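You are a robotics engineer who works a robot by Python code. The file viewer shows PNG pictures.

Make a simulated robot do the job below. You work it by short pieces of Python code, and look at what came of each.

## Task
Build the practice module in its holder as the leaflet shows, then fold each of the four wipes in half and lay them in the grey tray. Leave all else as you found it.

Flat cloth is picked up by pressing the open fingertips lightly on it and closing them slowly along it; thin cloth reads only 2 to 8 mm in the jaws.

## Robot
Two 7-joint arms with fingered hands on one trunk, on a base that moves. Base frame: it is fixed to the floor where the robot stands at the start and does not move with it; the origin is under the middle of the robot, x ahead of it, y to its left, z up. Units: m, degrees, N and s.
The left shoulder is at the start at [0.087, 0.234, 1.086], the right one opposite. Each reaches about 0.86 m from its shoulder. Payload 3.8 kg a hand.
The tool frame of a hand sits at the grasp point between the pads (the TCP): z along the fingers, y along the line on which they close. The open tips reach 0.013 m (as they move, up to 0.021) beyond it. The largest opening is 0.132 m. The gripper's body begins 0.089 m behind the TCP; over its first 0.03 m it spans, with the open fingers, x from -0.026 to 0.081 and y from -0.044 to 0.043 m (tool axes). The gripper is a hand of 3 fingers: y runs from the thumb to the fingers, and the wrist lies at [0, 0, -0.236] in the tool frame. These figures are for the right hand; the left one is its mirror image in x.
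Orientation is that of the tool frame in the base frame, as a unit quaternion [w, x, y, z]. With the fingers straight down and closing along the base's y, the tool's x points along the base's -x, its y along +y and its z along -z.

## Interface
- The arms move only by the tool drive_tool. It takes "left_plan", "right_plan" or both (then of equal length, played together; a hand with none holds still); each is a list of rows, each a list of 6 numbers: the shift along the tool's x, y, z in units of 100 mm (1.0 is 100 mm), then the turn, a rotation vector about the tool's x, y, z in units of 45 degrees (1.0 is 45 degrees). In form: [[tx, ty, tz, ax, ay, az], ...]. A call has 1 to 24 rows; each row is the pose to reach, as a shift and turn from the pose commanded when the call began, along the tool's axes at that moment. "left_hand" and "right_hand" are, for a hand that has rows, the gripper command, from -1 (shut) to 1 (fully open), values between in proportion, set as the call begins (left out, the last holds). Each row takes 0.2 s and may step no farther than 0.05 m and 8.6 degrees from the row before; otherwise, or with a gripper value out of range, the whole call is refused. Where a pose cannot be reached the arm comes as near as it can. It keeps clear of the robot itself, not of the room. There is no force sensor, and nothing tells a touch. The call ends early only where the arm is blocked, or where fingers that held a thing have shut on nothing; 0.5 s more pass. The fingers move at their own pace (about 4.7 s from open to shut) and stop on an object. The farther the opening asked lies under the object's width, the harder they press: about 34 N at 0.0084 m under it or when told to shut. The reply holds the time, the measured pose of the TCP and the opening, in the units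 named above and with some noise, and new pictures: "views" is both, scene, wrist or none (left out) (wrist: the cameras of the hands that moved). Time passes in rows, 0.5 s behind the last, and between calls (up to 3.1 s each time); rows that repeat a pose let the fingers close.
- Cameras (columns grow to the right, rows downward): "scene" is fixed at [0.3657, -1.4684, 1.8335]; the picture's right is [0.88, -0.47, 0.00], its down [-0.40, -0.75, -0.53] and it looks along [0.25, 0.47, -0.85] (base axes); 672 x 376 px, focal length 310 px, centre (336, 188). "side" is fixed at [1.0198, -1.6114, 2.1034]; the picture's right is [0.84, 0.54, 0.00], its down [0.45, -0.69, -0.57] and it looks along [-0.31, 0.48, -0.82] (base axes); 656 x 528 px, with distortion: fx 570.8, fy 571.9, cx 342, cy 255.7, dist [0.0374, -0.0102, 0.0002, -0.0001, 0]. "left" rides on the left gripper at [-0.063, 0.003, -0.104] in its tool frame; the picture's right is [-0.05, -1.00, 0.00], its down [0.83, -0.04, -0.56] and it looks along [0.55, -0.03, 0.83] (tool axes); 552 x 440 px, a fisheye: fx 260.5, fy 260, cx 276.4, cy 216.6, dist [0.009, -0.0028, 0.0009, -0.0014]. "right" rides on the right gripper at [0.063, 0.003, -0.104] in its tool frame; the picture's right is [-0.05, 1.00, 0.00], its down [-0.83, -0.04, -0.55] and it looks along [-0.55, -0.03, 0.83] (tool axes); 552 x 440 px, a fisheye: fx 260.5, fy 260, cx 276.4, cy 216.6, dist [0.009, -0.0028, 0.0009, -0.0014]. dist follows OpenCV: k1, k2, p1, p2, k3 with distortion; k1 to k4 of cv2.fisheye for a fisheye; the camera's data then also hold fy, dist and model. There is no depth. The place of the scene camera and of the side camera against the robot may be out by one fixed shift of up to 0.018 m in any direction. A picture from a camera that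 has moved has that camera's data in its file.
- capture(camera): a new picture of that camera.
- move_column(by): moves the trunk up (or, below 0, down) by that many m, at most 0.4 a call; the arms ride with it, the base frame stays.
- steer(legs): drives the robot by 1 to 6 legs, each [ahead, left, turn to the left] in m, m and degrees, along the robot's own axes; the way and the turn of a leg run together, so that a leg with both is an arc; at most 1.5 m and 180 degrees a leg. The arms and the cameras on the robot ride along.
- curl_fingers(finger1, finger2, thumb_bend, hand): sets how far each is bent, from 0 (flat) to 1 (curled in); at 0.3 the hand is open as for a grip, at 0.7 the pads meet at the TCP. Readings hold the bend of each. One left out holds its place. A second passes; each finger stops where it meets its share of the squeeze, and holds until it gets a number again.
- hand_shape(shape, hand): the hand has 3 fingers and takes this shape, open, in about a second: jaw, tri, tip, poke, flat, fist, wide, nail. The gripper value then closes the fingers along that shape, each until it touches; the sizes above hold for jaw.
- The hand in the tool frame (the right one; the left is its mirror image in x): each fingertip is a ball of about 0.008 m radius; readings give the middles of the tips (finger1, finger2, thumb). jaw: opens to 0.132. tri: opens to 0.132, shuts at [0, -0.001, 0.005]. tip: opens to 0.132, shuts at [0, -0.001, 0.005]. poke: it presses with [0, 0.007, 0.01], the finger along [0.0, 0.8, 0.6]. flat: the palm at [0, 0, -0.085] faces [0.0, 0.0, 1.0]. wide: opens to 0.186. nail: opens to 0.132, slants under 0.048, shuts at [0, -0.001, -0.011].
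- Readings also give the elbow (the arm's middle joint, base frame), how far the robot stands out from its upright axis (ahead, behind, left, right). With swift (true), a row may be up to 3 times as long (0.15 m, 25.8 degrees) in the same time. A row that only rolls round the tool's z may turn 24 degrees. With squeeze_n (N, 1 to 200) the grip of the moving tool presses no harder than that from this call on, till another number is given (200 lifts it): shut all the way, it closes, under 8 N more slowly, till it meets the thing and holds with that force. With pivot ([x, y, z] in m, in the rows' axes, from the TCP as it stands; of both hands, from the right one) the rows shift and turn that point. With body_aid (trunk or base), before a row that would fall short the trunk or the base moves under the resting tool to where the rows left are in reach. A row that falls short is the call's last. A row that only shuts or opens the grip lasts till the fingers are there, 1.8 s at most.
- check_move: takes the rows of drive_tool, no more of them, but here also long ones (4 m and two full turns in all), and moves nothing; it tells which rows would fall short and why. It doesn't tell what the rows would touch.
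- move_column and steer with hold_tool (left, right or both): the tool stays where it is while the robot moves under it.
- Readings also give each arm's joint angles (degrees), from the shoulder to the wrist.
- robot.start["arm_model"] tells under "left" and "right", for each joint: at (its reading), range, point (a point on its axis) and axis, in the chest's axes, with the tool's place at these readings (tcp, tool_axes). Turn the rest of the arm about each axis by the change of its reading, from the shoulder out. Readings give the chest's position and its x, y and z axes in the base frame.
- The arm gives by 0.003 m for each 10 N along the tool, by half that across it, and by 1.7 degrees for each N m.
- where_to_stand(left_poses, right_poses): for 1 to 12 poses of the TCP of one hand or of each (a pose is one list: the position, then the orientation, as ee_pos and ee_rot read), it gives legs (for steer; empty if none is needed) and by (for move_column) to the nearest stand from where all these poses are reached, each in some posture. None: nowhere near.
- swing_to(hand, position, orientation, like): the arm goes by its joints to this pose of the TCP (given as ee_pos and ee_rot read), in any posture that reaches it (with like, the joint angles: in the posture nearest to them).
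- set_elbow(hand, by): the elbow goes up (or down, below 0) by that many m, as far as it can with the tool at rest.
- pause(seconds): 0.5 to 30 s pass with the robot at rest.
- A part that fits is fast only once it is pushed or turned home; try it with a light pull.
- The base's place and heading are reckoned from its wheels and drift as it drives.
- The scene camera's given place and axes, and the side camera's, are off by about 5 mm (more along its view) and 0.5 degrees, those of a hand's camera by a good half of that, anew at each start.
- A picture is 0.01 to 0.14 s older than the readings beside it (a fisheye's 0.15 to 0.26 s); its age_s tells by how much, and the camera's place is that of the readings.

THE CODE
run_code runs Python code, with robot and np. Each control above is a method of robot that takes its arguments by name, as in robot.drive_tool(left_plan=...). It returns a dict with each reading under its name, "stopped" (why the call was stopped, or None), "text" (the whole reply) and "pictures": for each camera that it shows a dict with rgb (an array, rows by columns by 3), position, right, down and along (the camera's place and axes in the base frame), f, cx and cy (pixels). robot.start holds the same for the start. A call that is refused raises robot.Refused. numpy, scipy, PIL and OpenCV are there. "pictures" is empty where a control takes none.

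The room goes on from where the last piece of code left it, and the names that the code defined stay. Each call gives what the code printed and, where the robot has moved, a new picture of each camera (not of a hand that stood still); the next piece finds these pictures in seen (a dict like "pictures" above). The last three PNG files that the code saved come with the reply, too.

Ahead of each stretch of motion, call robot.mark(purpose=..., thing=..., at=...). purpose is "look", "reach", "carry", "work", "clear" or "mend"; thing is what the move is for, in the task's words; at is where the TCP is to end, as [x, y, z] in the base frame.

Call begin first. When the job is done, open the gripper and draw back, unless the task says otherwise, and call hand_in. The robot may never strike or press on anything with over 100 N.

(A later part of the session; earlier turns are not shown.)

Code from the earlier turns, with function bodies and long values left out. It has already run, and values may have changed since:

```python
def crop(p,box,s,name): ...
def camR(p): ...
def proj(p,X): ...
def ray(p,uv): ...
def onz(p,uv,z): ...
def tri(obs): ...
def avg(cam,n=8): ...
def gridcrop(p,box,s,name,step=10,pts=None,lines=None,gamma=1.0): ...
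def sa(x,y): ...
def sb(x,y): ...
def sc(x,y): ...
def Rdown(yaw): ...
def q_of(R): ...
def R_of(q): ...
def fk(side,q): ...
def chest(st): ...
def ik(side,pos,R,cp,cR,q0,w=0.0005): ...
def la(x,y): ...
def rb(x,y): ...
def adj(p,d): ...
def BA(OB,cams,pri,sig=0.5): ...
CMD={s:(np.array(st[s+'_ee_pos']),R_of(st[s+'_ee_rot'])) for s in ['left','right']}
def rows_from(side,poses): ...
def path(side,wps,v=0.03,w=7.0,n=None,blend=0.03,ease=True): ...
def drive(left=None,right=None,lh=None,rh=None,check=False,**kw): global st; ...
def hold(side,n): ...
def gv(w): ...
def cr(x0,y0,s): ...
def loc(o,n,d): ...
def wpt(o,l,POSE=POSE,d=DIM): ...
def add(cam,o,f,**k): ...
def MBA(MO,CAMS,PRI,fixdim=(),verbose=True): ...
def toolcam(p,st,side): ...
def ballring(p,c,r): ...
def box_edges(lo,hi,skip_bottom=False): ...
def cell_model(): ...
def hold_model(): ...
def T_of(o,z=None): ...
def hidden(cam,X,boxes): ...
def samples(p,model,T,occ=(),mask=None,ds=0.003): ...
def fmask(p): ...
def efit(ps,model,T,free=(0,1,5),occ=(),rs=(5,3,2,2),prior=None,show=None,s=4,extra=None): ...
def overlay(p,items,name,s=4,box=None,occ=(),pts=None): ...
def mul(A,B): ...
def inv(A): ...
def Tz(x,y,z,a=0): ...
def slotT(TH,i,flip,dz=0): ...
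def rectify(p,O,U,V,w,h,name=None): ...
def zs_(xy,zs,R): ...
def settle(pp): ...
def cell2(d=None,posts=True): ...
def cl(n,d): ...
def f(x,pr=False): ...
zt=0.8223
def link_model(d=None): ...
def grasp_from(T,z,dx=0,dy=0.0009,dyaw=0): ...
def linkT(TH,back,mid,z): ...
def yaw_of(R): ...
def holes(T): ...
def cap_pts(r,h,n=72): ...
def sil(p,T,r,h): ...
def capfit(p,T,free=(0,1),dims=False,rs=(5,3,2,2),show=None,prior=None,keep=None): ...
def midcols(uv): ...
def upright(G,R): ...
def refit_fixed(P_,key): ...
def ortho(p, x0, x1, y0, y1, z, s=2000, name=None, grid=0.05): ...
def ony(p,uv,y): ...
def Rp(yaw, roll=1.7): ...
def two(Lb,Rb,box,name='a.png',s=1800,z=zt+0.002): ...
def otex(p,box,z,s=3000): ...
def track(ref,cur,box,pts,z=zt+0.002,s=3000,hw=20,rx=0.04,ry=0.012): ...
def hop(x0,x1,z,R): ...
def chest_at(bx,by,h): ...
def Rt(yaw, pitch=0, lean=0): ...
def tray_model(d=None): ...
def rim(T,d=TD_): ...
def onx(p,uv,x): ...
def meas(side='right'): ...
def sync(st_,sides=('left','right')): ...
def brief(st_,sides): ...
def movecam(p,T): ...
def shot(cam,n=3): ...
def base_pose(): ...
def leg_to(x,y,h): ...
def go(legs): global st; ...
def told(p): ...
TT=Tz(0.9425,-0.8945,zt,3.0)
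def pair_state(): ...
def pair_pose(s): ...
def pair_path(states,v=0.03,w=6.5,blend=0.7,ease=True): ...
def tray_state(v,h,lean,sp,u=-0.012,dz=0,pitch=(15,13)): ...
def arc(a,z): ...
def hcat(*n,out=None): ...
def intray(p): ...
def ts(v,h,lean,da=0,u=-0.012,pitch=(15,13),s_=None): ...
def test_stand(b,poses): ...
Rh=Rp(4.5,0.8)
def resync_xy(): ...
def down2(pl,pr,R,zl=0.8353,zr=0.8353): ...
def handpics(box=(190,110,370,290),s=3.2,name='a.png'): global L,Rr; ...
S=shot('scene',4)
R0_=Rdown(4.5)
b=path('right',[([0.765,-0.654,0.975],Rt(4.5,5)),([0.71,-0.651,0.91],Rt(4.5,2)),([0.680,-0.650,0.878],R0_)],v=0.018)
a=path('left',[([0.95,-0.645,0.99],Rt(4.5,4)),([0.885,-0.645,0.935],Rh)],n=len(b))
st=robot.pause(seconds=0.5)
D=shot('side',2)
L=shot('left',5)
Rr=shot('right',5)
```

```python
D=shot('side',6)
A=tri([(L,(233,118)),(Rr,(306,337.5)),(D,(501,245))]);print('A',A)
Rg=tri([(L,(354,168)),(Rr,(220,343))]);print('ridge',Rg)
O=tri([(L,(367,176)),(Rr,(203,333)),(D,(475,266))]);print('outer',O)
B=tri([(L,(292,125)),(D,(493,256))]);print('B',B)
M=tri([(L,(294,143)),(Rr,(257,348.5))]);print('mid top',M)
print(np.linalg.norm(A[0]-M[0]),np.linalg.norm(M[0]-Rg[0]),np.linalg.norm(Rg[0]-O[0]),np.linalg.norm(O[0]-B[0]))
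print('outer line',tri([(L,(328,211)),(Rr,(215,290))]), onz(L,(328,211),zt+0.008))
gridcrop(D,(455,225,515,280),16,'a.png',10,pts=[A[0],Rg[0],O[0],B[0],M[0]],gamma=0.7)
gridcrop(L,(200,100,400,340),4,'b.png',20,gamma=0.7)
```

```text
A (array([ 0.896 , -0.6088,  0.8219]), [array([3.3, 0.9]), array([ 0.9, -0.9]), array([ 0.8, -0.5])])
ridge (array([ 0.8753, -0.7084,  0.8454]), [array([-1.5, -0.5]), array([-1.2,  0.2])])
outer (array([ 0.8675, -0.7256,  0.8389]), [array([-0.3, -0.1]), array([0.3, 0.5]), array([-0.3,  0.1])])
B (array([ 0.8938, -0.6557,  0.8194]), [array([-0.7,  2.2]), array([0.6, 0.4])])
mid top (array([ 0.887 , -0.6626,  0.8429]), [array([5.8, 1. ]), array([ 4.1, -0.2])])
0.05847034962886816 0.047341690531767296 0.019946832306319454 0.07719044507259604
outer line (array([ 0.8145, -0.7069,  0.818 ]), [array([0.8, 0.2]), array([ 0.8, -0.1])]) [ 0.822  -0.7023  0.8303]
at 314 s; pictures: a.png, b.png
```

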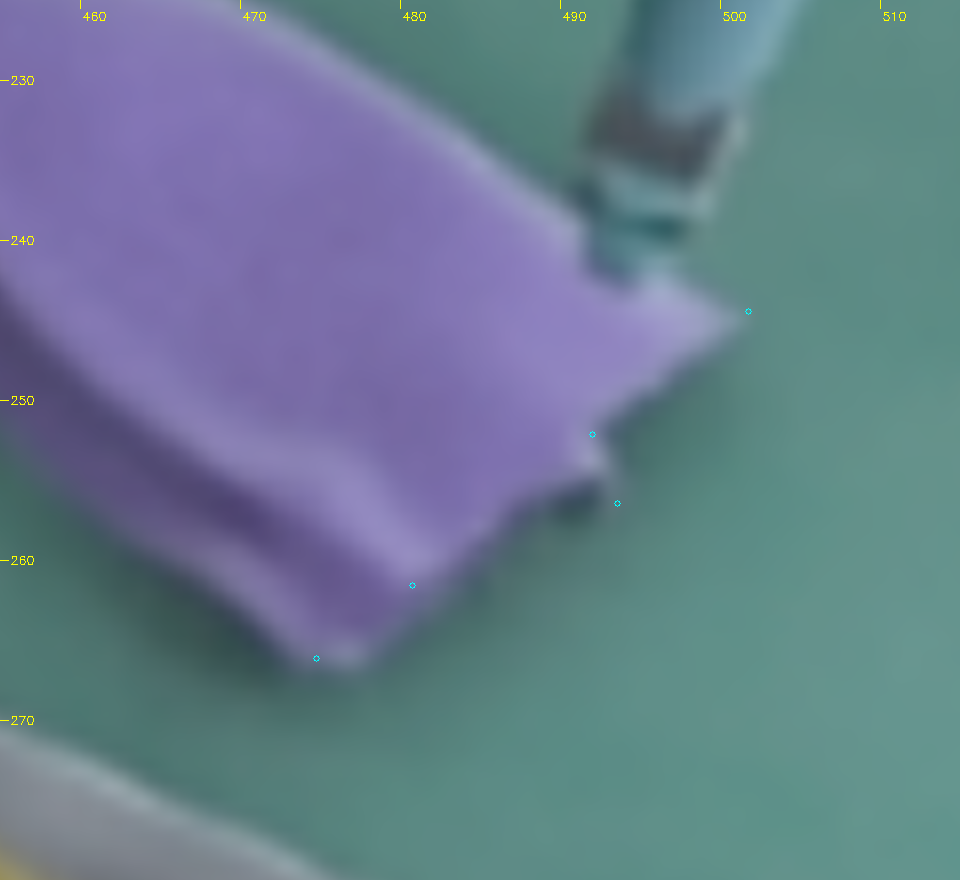

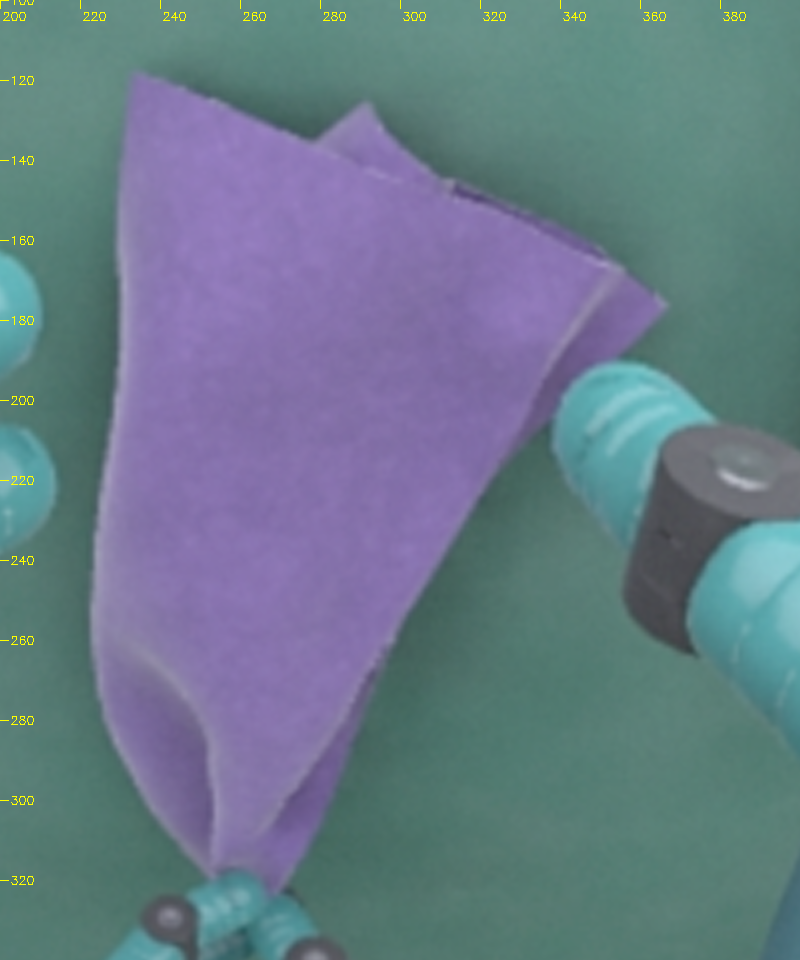

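```python
def tipgap(side):
    t=np.array(st[side+'_fingertips']);return (np.linalg.norm(t[:2]-t[2],axis=1)*1000).round(1),((t[:2,1]-t[2,1])*1000).round(1)
Rq=Rp(-18,1.3);pl=np.array([0.843,-0.7055])
robot.mark(purpose='mend',thing='purple wipe: regrip the far end of its midline',at=told([*pl,0.836]))
a=path('left',[(np.r_[pl+[0.003,0.004],0.885],Rq),(np.r_[pl,0.866],Rq),(np.r_[pl,0.845],Rq)],v=0.02)+zs_(pl,[0.840,0.837,0.836],Rq)
drive(left=a,lh=gv(0.036))
st=robot.pause(seconds=0.5)
L=shot('left',1);gridcrop(L,(150,80,420,330),3.5,'a.png',20,gamma=0.7)
```

```text
left [ 0.8427 -0.7051  0.837 ] err [-0.3  0.4  1. ] [ 0.3 -0.1  0.3] w 0.0353 q [115, 53, -85, 86, -84, 82, -38] t 315.9
at 316 s; pictures: scene, left, side, a.png
```

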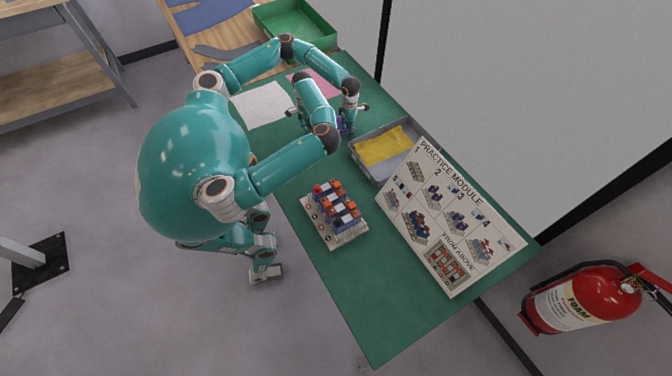

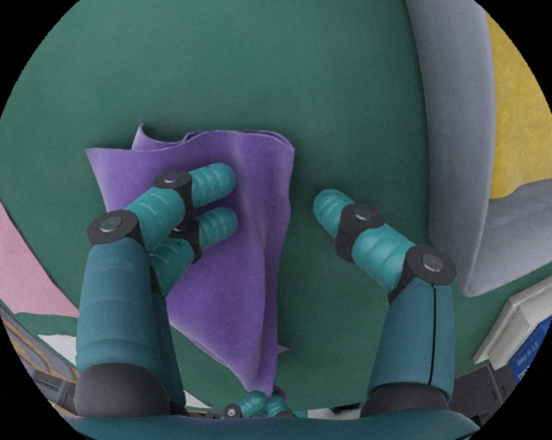

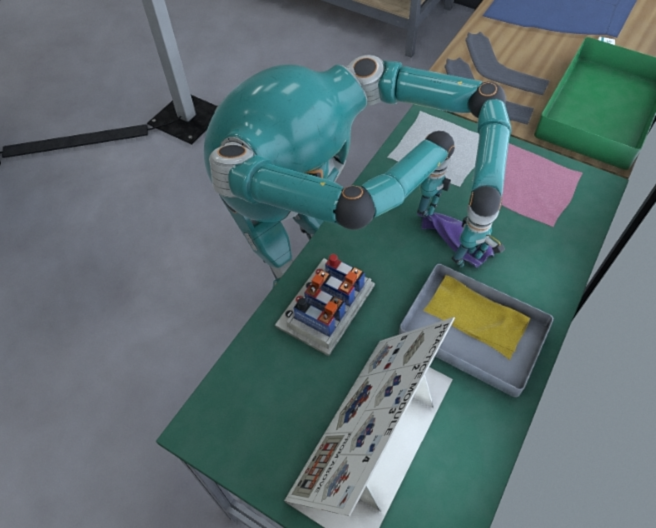

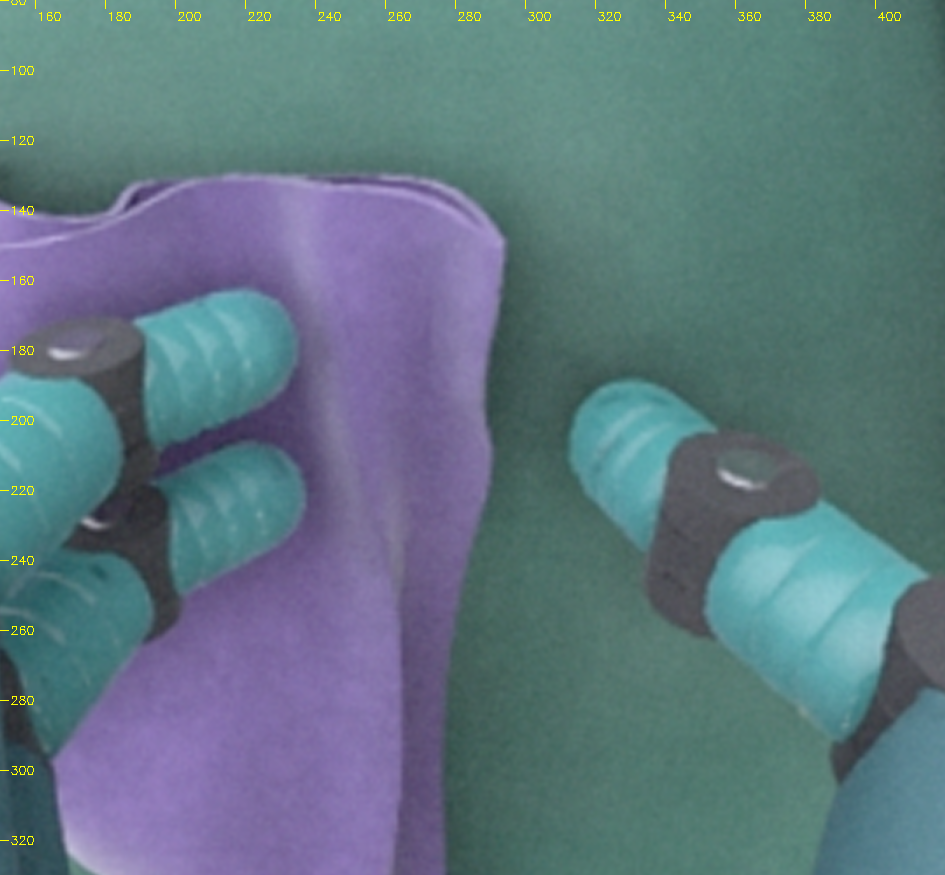

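```python
for uv,z in [((86,149),0.012),((86,149),0.02),((294,150),0.014),((141,123),0.008),((230,130),0.003)]: print(uv,np.round(onz(L,uv,zt+z),4))
drive(left=hold('left',8),lh=-1,squeeze_n=10)
print(tipgap('left'),tipgap('right'),st['left_fingertips'],st['left_bend'])
L=shot('left',1);gridcrop(L,(150,80,420,330),3.5,'a.png',20,gamma=0.7)
```

```text
(86, 149) [ 0.8981 -0.6176  0.8343]
(86, 149) [ 0.8983 -0.6257  0.8423]
(294, 150) [ 0.8658 -0.7198  0.8363]
(141, 123) [ 0.8972 -0.6544  0.8303]
(230, 130) [ 0.879  -0.6933  0.8253]
left [ 0.8429 -0.705   0.8383] err [-0.1  0.5  2.3] [ 0.3 -0.1  0.3] w 0.0 q [115, 53, -85, 86, -84, 82, -38] t 320.1 
(array([17.6, 17.5]), array([13.4, 12.3])) (array([16.5, 16.6]), array([11.3, 11.1])) [[-0.0113, 0.0063, 0.0052], [0.0123, 0.0052, 0.0058], [0.0, -0.0071, 0.0041]] [0.71, 0.71, 0.7]
at 320 s; pictures: scene, left, side, a.png
```

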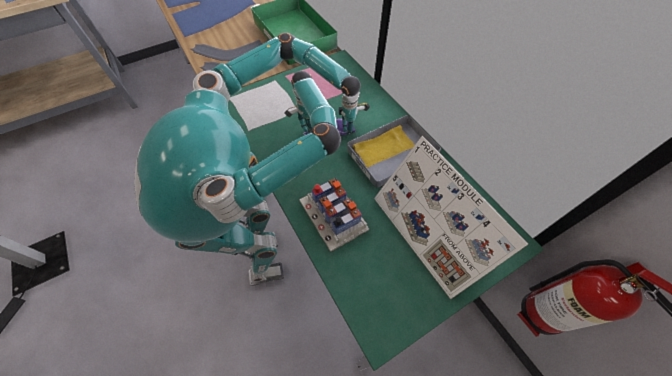

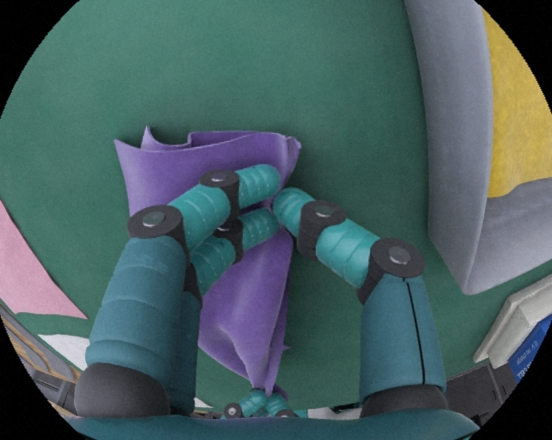

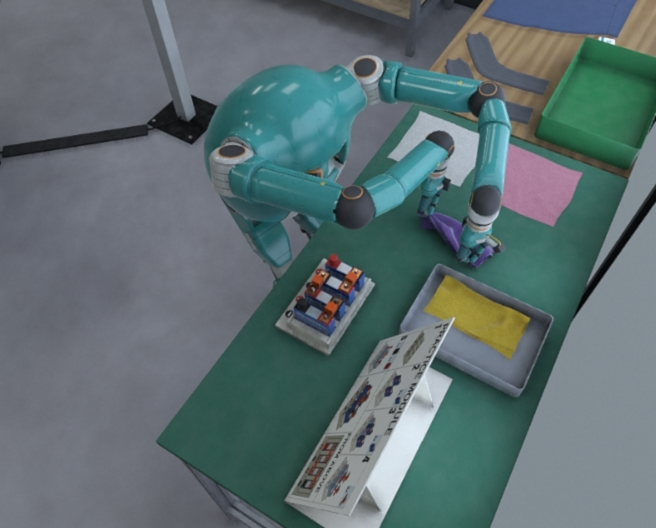

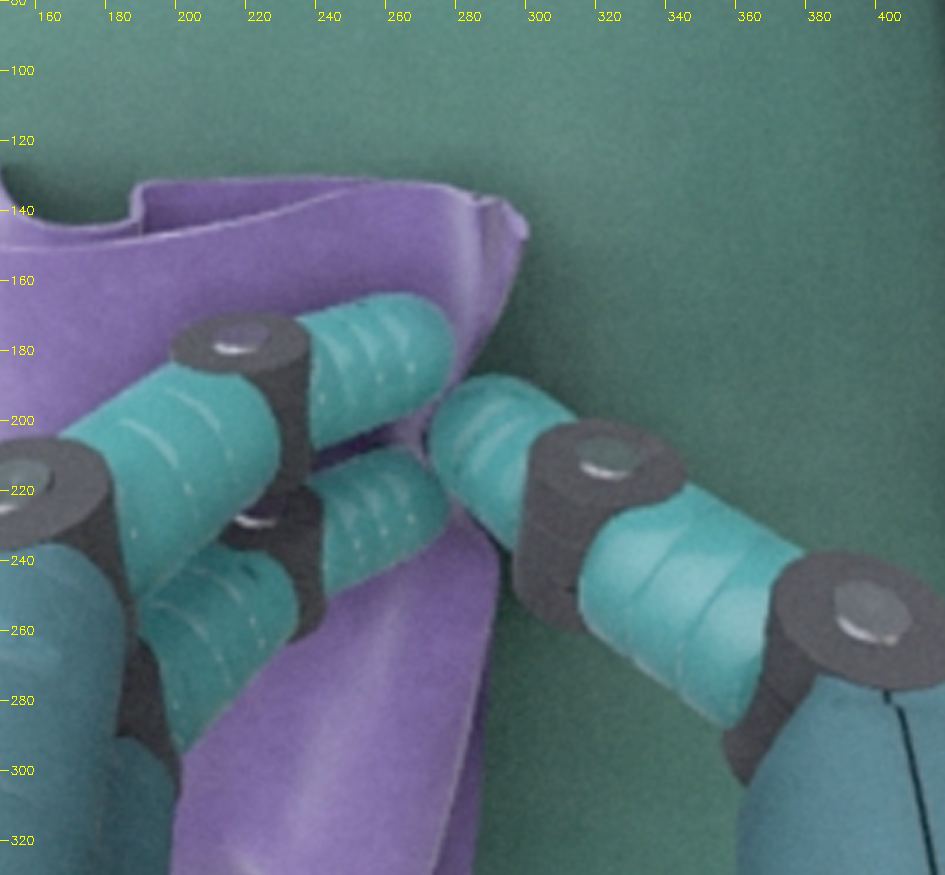

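```python
pl0=CMD['left'][0].copy();pr0=CMD['right'][0].copy()
a=path('left',[(np.r_[pl0[:2],0.86],Rq),(np.r_[pl0[:2]+[0.001,0.004],0.91],Rp(-16,0))],v=0.012)
b=path('right',[(np.r_[pr0[:2],0.91],Rdown(-14))],n=len(a))
drive(left=a,right=b)
st=robot.pause(seconds=0.5)
print(tipgap('left'),tipgap('right'),st['left_fingertips'],st['left_bend'])
handpics((170,80,390,300),2.7)
D=shot('side',1);gridcrop(D,(400,170,540,290),7,'b.png',20)
```

```text
left [ 0.8437 -0.7018  0.9097] err [-0.3 -0.3 -0.3] [ 0.5 -0.1 -0.2] w 0.0 q [121, 56, -83, 86, -78, 88, -39] t 322.2 
right [ 0.6803 -0.6499  0.9093] err [ 0.3  0.1 -0.7] [ 0.2 -0.  -0.4] w 0.0017 q [130, 18, -79, 85, 103, -86, 8] t 322.2 
(array([17.6, 16. ]), array([13.1, 11.2])) (array([16.5, 16.6]), array([11.3, 11.1])) [[-0.0113, 0.0063, 0.0052], [0.0118, 0.0044, 0.0052], [0.0004, -0.0068, 0.0043]] [0.71, 0.71, 0.7]
at 323 s; pictures: scene, right, left, side, a.png, b.png
```

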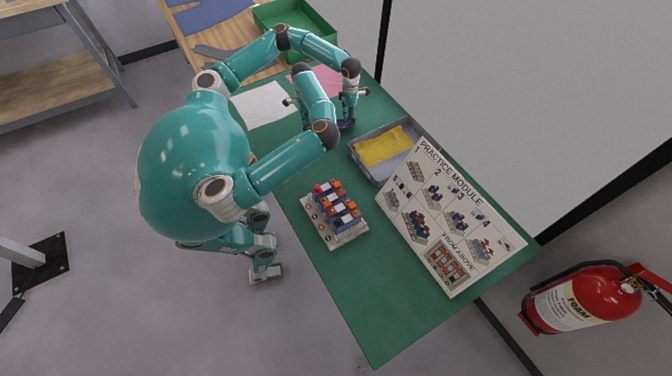

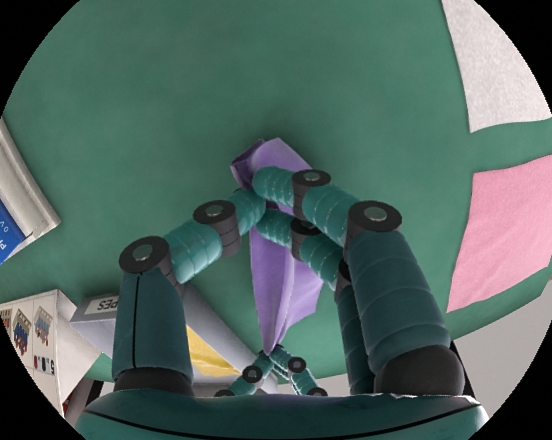

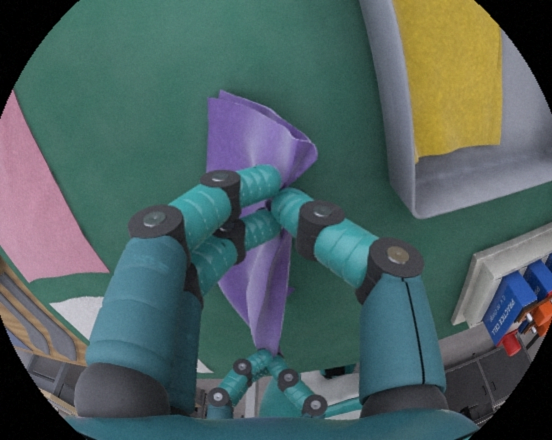

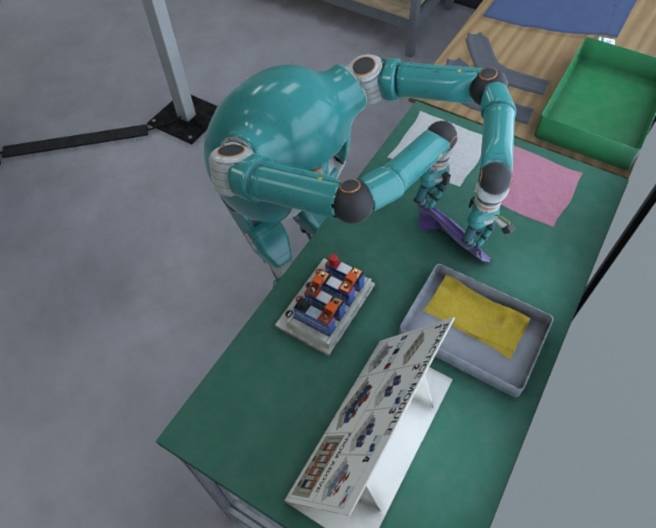

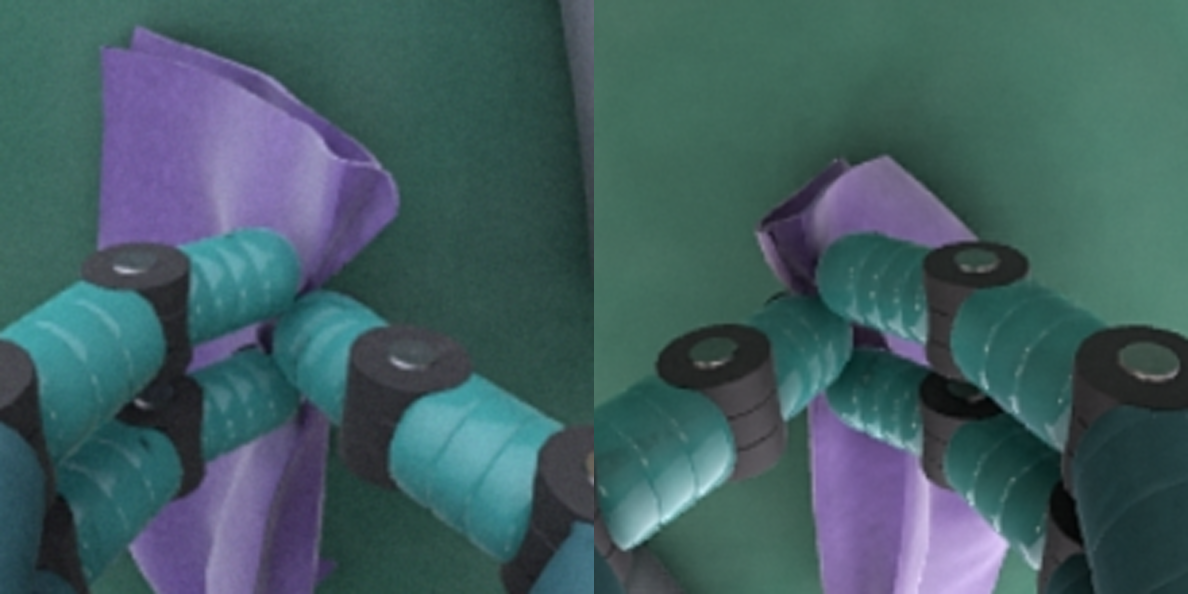

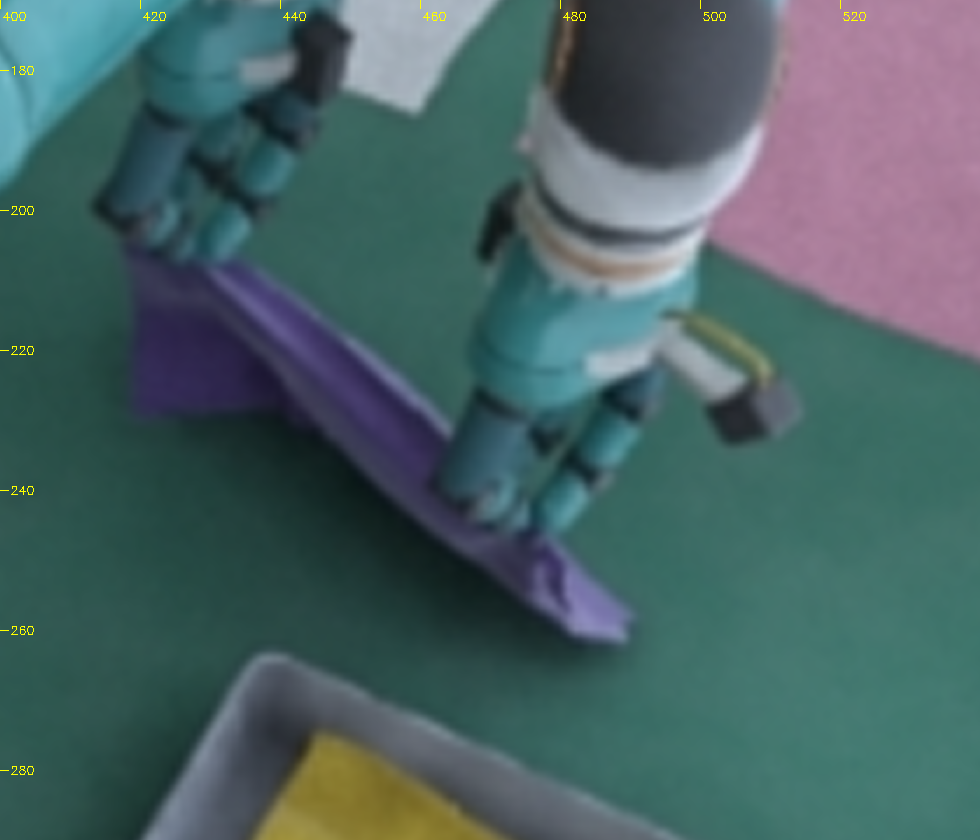

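```python
robot.mark(purpose='work',thing='purple wipe: lift by the midline so it hangs folded in half',at=told([0.74,-0.68,1.02]))
s0=pair_state();print(np.round(s0,3))
sp=s0[4]-0.002
s1=np.r_[s0[0]+0.005,s0[1]+0.005,0.975,-14,sp,0,-14,0,0,-14,0,0]
s2=np.r_[s0[0]+0.05,s0[1]+0.005,1.025,-4,sp,0,-4,3,0,-4,3,0]
drive(**pair_path([s1,s2],v=0.016))
st=robot.pause(seconds=0.5)
print(tipgap('left'),tipgap('right'),st['left_fingertips'],st['left_bend'])
handpics((170,60,390,280),2.7)
D=shot('side',1);gridcrop(D,(410,150,550,270),7,'b.png',20)
```

```text
[  0.762  -0.676   0.91  -17.434   0.172   0.    -16.     -0.     -0.
 -14.     -0.     -0.   ]
left [ 0.8974 -0.677   1.0246] err [ 0.7 -0.3 -0.4] [ 0.3  0.1 -0. ] w 0.0 q [130, 54, -80, 67, -76, 99, -40] t 325.4 
right [ 0.7263 -0.6651  1.0241] err [-1.  -0.3 -0.9] [ 0.1  0.  -0.2] w 0.0017 q [138, 20, -73, 72, 106, -97, -13] t 325.4 
(array([17.6, 16. ]), array([13.1, 11.2])) (array([16.5, 16.6]), array([11.3, 11.1])) [[-0.0113, 0.0063, 0.0052], [0.0118, 0.0044, 0.0052], [0.0004, -0.0068, 0.0043]] [0.71, 0.71, 0.7]
at 326 s; pictures: scene, right, left, side, a.png, b.png
```

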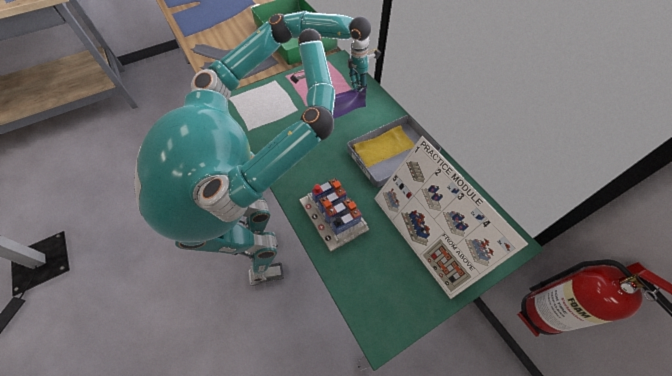

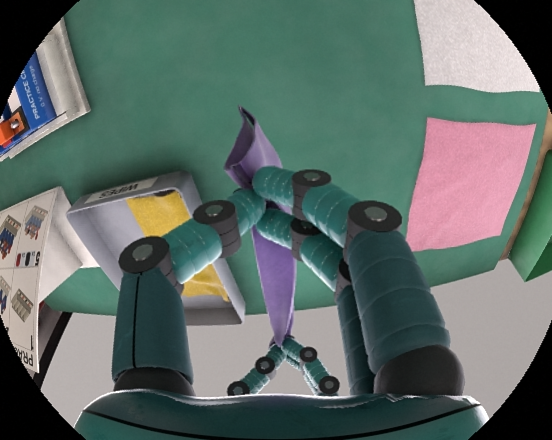

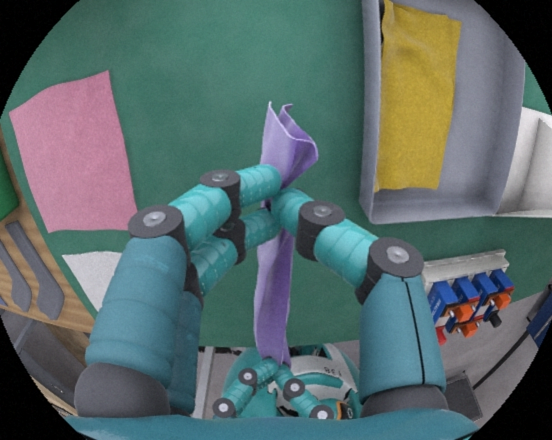

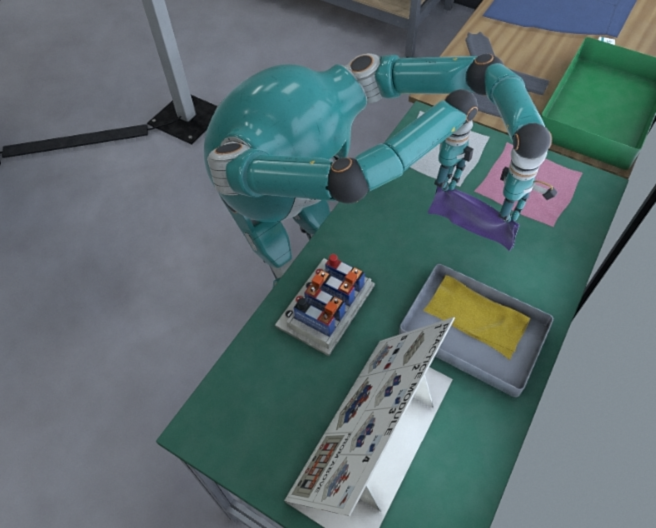

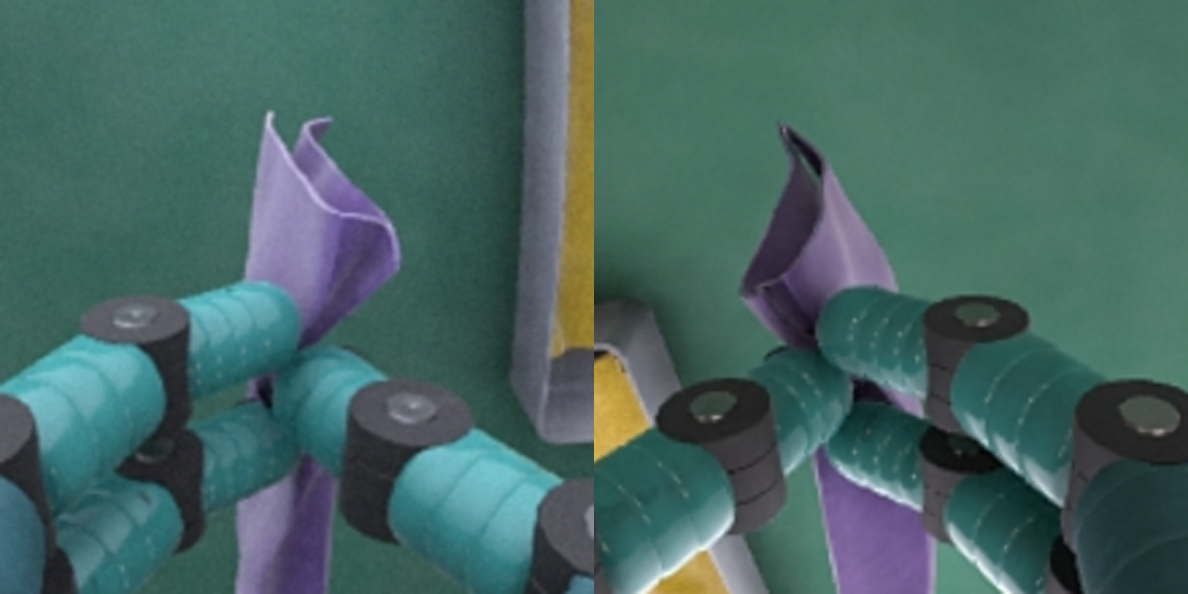

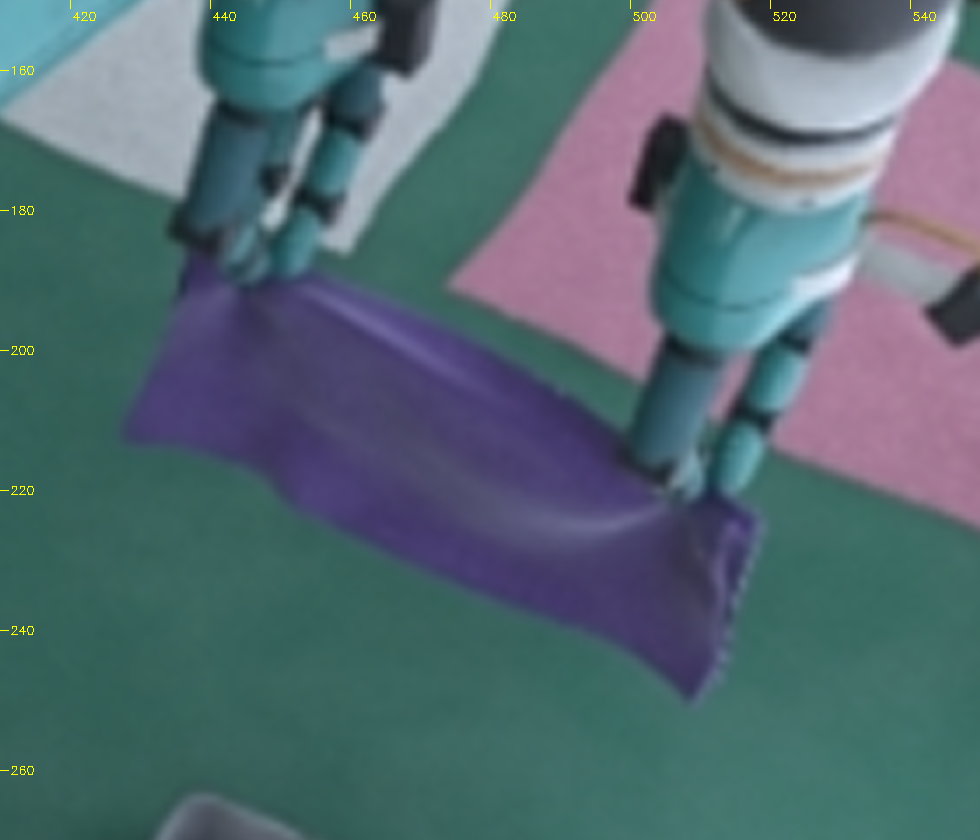

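```python
robot.mark(purpose='carry',thing='folded purple wipe to the grey tray',at=told(pair_pose(tray_state(-0.06,0.16,12,sp))[1][0]))
go([leg_to(0.26,-0.915,-11.2)])
st=robot.pause(seconds=0.5);resync_xy();print(base_pose()[0],tipgap('left'),tipgap('right'))
L=shot('left',2);Rr=shot('right',2)
T1=efit([L,Rr],tray_model(),TT,rs=(8,5,3,2,2))
gridcrop(L,(0,0,552,440),1.6,'a.png',0,lines=rim(T1))
gridcrop(Rr,(0,0,552,440),1.6,'b.png',0,lines=rim(T1))
```

```text
base [ 0.2606 -0.9175  0.    ] -10.900000000000002 stopped None
left [ 0.8973 -0.876   1.0241] err [-0.1 -3.1 -0.9] [ 0.5  0.1 -0.2] w 0.0 q [130, 54, -80, 67, -76, 99, -40] t 328.7 
right [ 0.7268 -0.8638  1.024 ] err [-1.1 -2.2 -1. ] [ 0.1  0.  -0.6] w 0.0017 q [138, 20, -73, 71, 106, -97, -13] t 328.7 
xy resync [-0.6 -2.4  0. ]
[ 0.2606 -0.9177  0.    ] (array([17.6, 16. ]), array([13.1, 11.2])) (array([16.5, 16.6]), array([11.3, 11.1]))
fit [ 0.943  -0.8952  0.8223] ypr [2.38 0.   0.  ] d mm [ 0.5 -0.7  0. ] n 265 med px 0.47
at 330 s; pictures: scene, right, left, side, a.png, b.png
```

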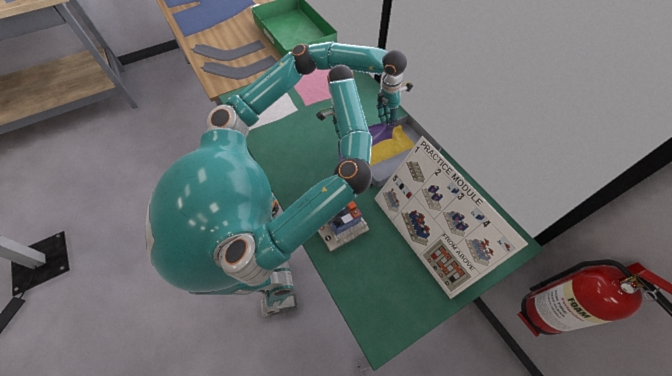

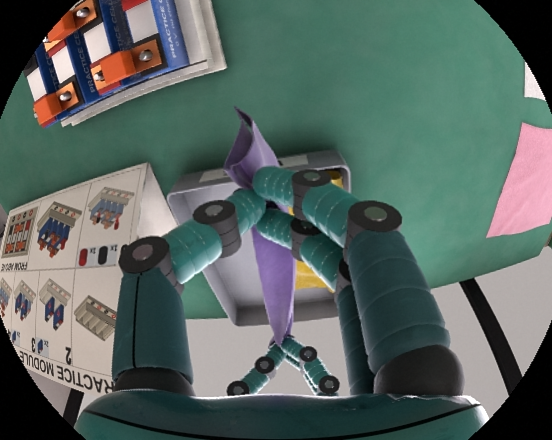

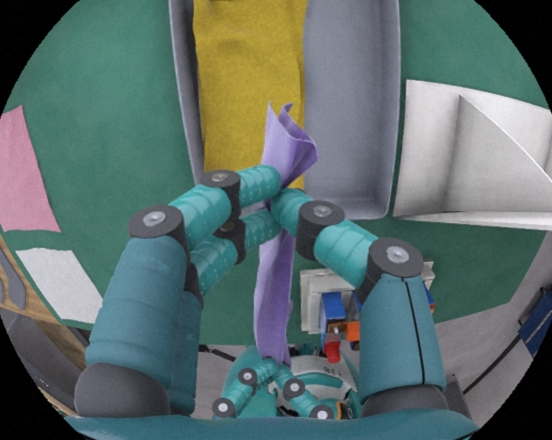

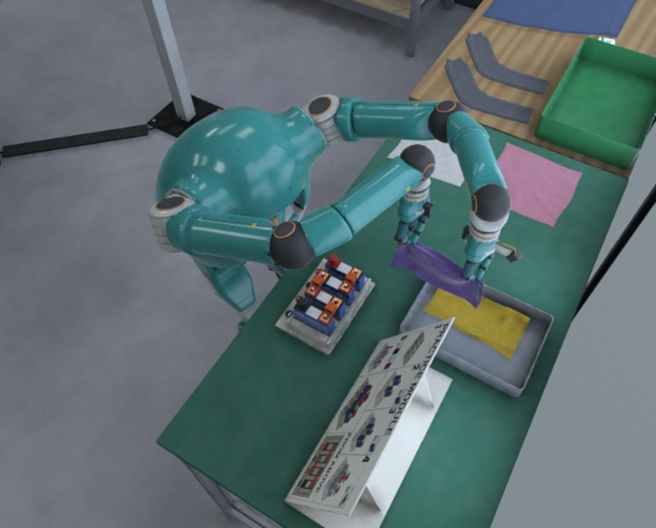

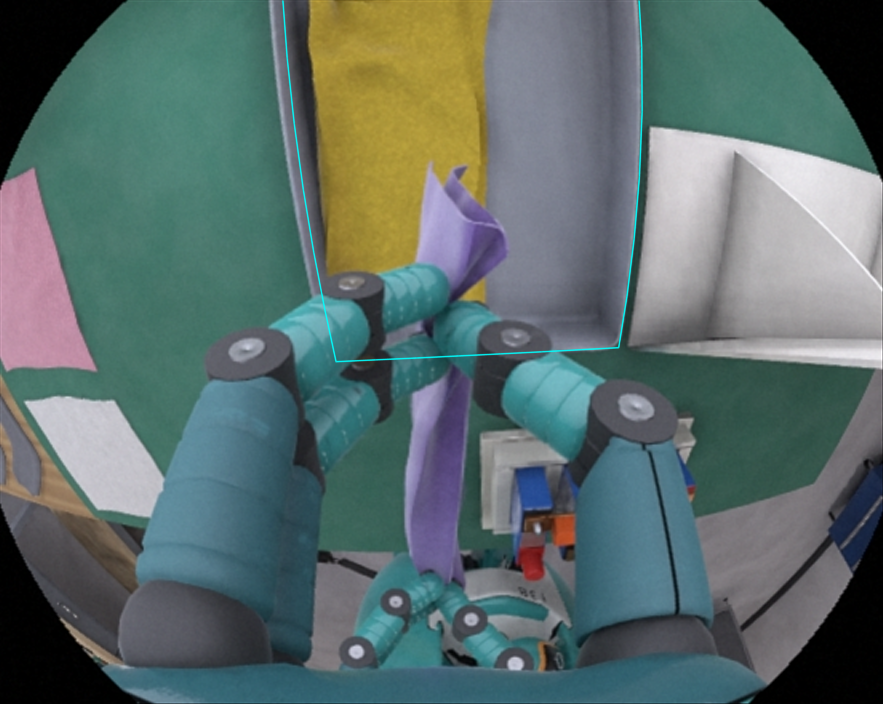

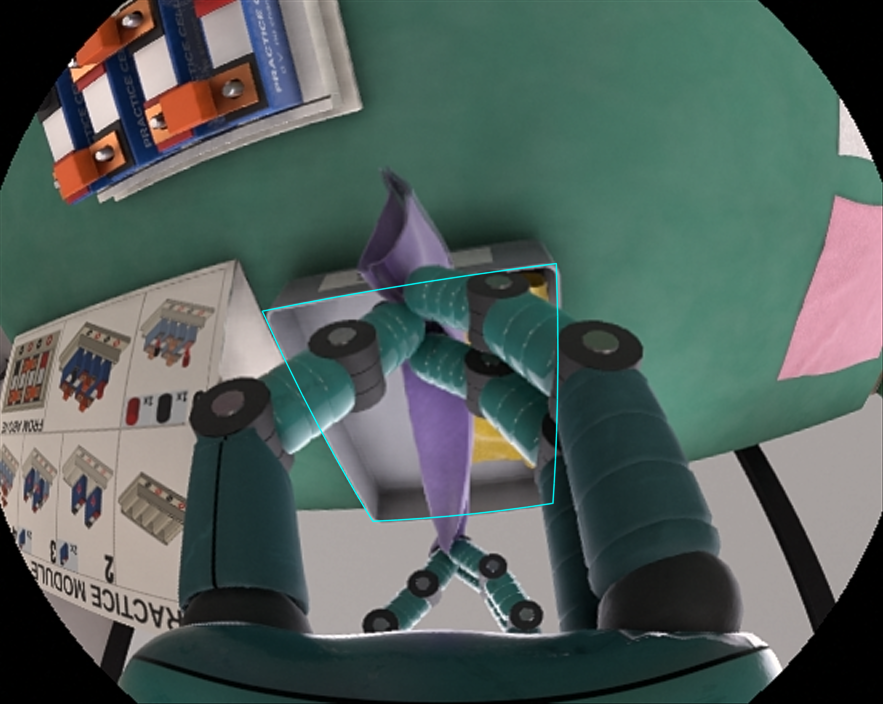

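```python
print(np.round(pair_state(),3),sp,tipgap('left'),tipgap('right'))
s1=ts(-0.055,0.195,12,0,u=-0.008);s2=ts(-0.062,0.158,14,0,u=-0.008)
PP=pair_path([s1,s2],v=0.022);drive(**PP,check=True)
robot.mark(purpose='carry',thing='folded purple wipe to the grey tray',at=told(PP['right'][-1][0]))
drive(**PP)
st=robot.pause(seconds=0.5)
print(tipgap('left'),tipgap('right'))
handpics((170,40,390,260),2.7)
D=shot('side',1);gridcrop(D,(390,250,570,410),5.5,'b.png',20)
```

```text
[ 0.812 -0.87   1.025 -3.8    0.17   0.    -3.8    3.     0.    -3.8
  3.     0.   ] 0.1698960441662343 (array([17.6, 16. ]), array([13.1, 11.2])) (array([16.5, 16.6]), array([11.3, 11.1]))
every row is in reach
left fingertips at the last pose, as now bent (base frame): [[1.039, -0.946, 0.979], [1.015, -0.949, 0.974], [1.026, -0.959, 0.98]]
right fingertips at the last pose, as now bent (base frame): [[0.843, -0.963, 0.978], [0.867, -0.963, 0.983], [0.855, -0.974, 0.984]]
left [ 1.0226 -0.9528  0.982 ] err [ 0.  -0.4 -2.3] [ 0.5  0.1 -0.2] w 0.0 q [125, 35, -78, 32, -82, 79, -53] t 332.7 
right [ 0.8515 -0.9624  0.9829] err [-1.4 -1.1 -1.4] [ 0.1 -0.  -0.5] w 0.0017 q [135, 20, -84, 58, 91, -96, -36] t 332.7 
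(array([17.6, 16. ]), array([13.1, 11.2])) (array([16.1, 16.6]), array([10.7, 11.1]))
at 334 s; pictures: scene, right, left, side, a.png, b.png
```

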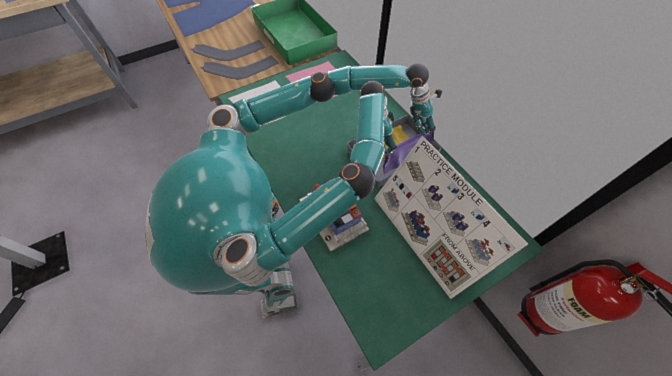

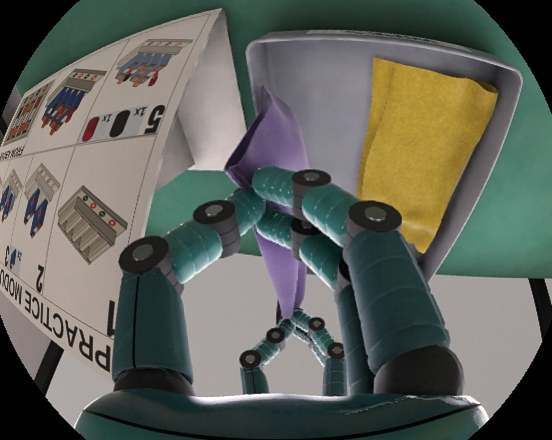

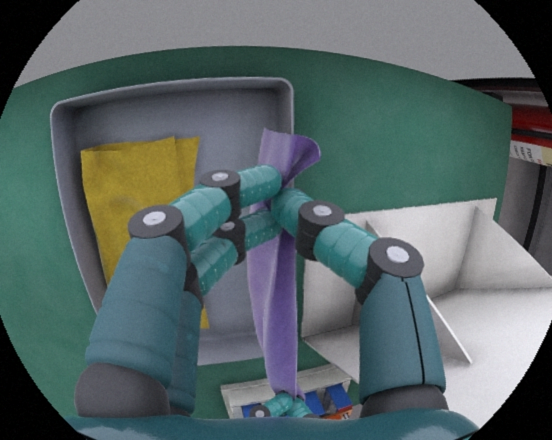

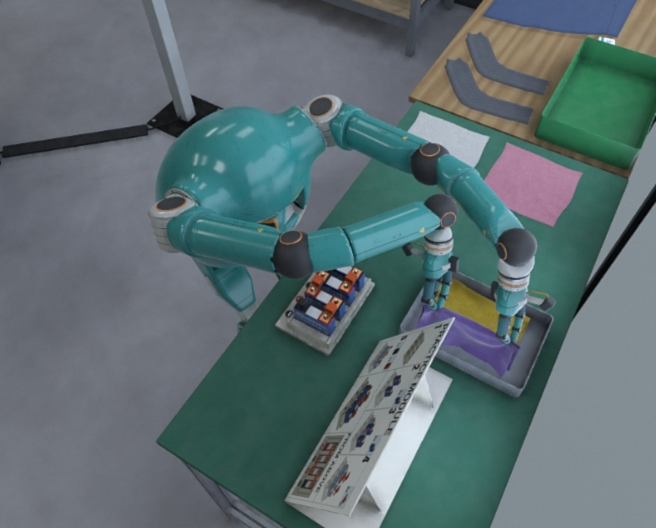

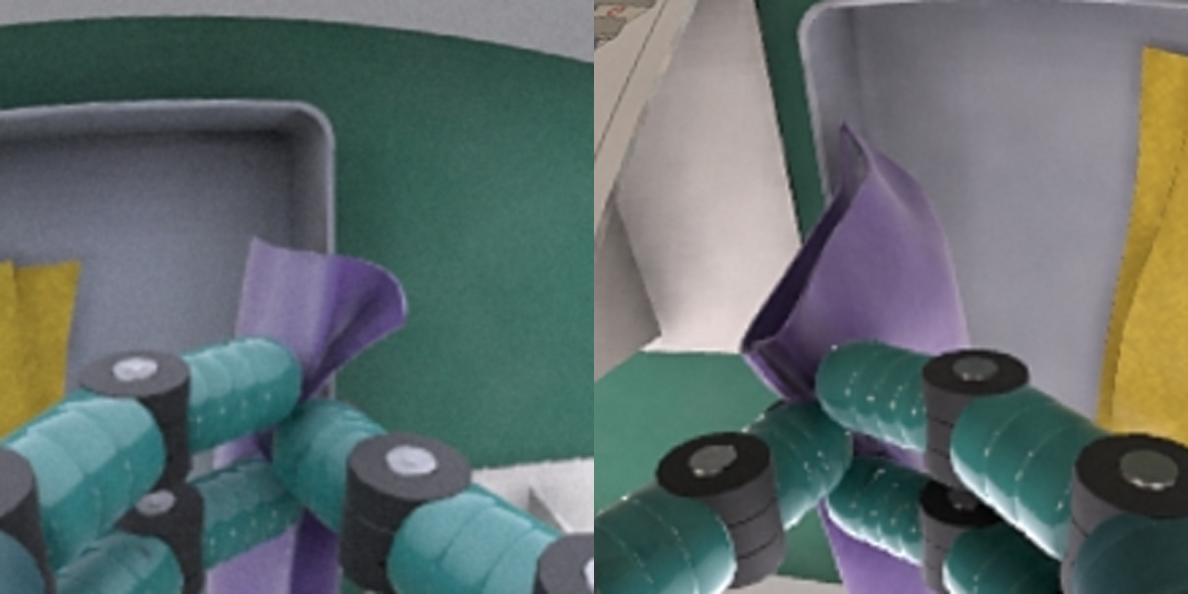

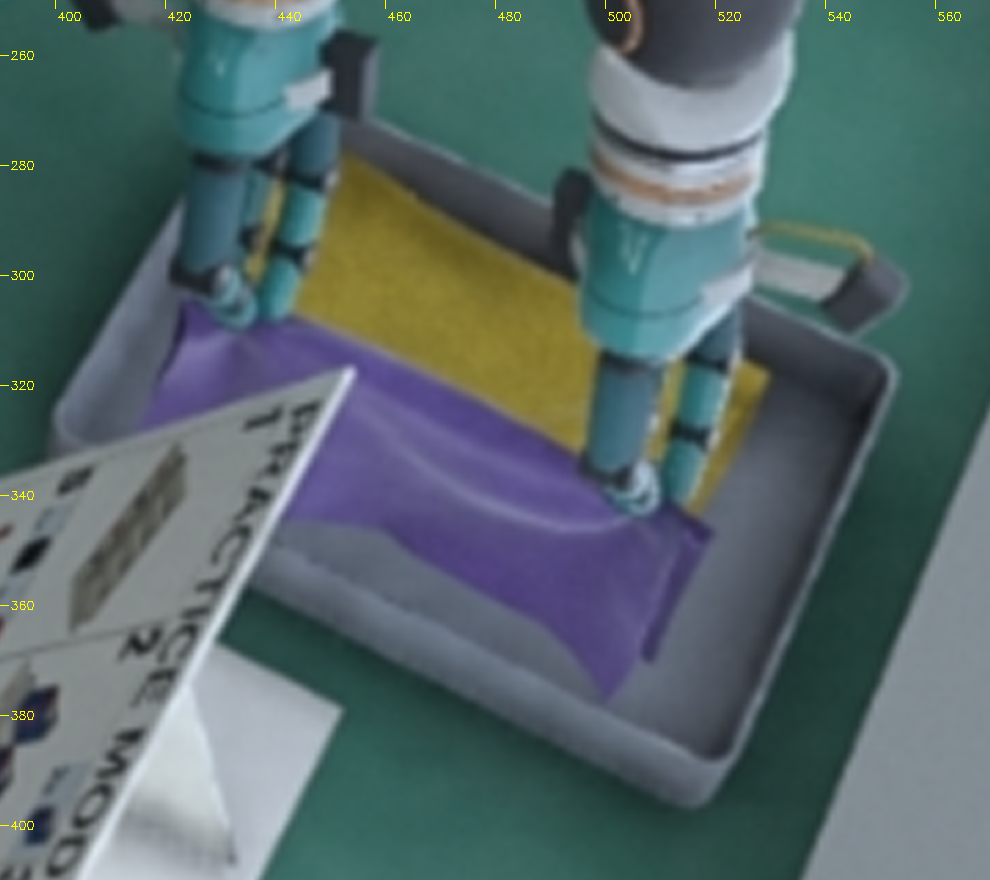

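```python
print(st['clock'],np.round(pair_state(),3))
r=tri([(L,(264,128)),(D,(508.5,370))]);print(np.round(intray(r[0]),3),r[1])
for a in [(264,128),(290,135)]:
    r=tri([(L,a),(D,(500.5,377))]);print(a,np.round(intray(r[0]),3),r[1])
for z in (0.86,0.875,0.89): print('near',z,np.round(intray(onz(Rr,(263,85),z)),3),'far',np.round(intray(onz(D,(500.5,377),z)),3))
S=shot('scene',3);gridcrop(S,(365,110,455,200),10,'a.png',10)
gridcrop(L,(230,100,340,210),8,'b.png',10,gamma=0.7)
```

```text
333.3 [ 0.938 -0.957  0.984  3.     0.17   0.     3.    15.    14.     3.
 13.    14.   ]
[ 0.112 -0.079  0.055] [array([ 0.1, -0.9]), array([-0.3, -0.2])]
(264, 128) [ 0.109 -0.086  0.019] [array([-0.1,  3.2]), array([1.3, 0.7])]
(290, 135) [ 0.105 -0.102  0.052] [array([-0.1,  0.7]), array([0.2, 0.1])]
near 0.86 [-0.112 -0.101  0.038] far [ 0.105 -0.095  0.038]
near 0.875 [-0.117 -0.097  0.053] far [ 0.104 -0.102  0.053]
near 0.89 [-0.122 -0.092  0.068] far [ 0.103 -0.11   0.068]
at 337 s; pictures: a.png, b.png
```

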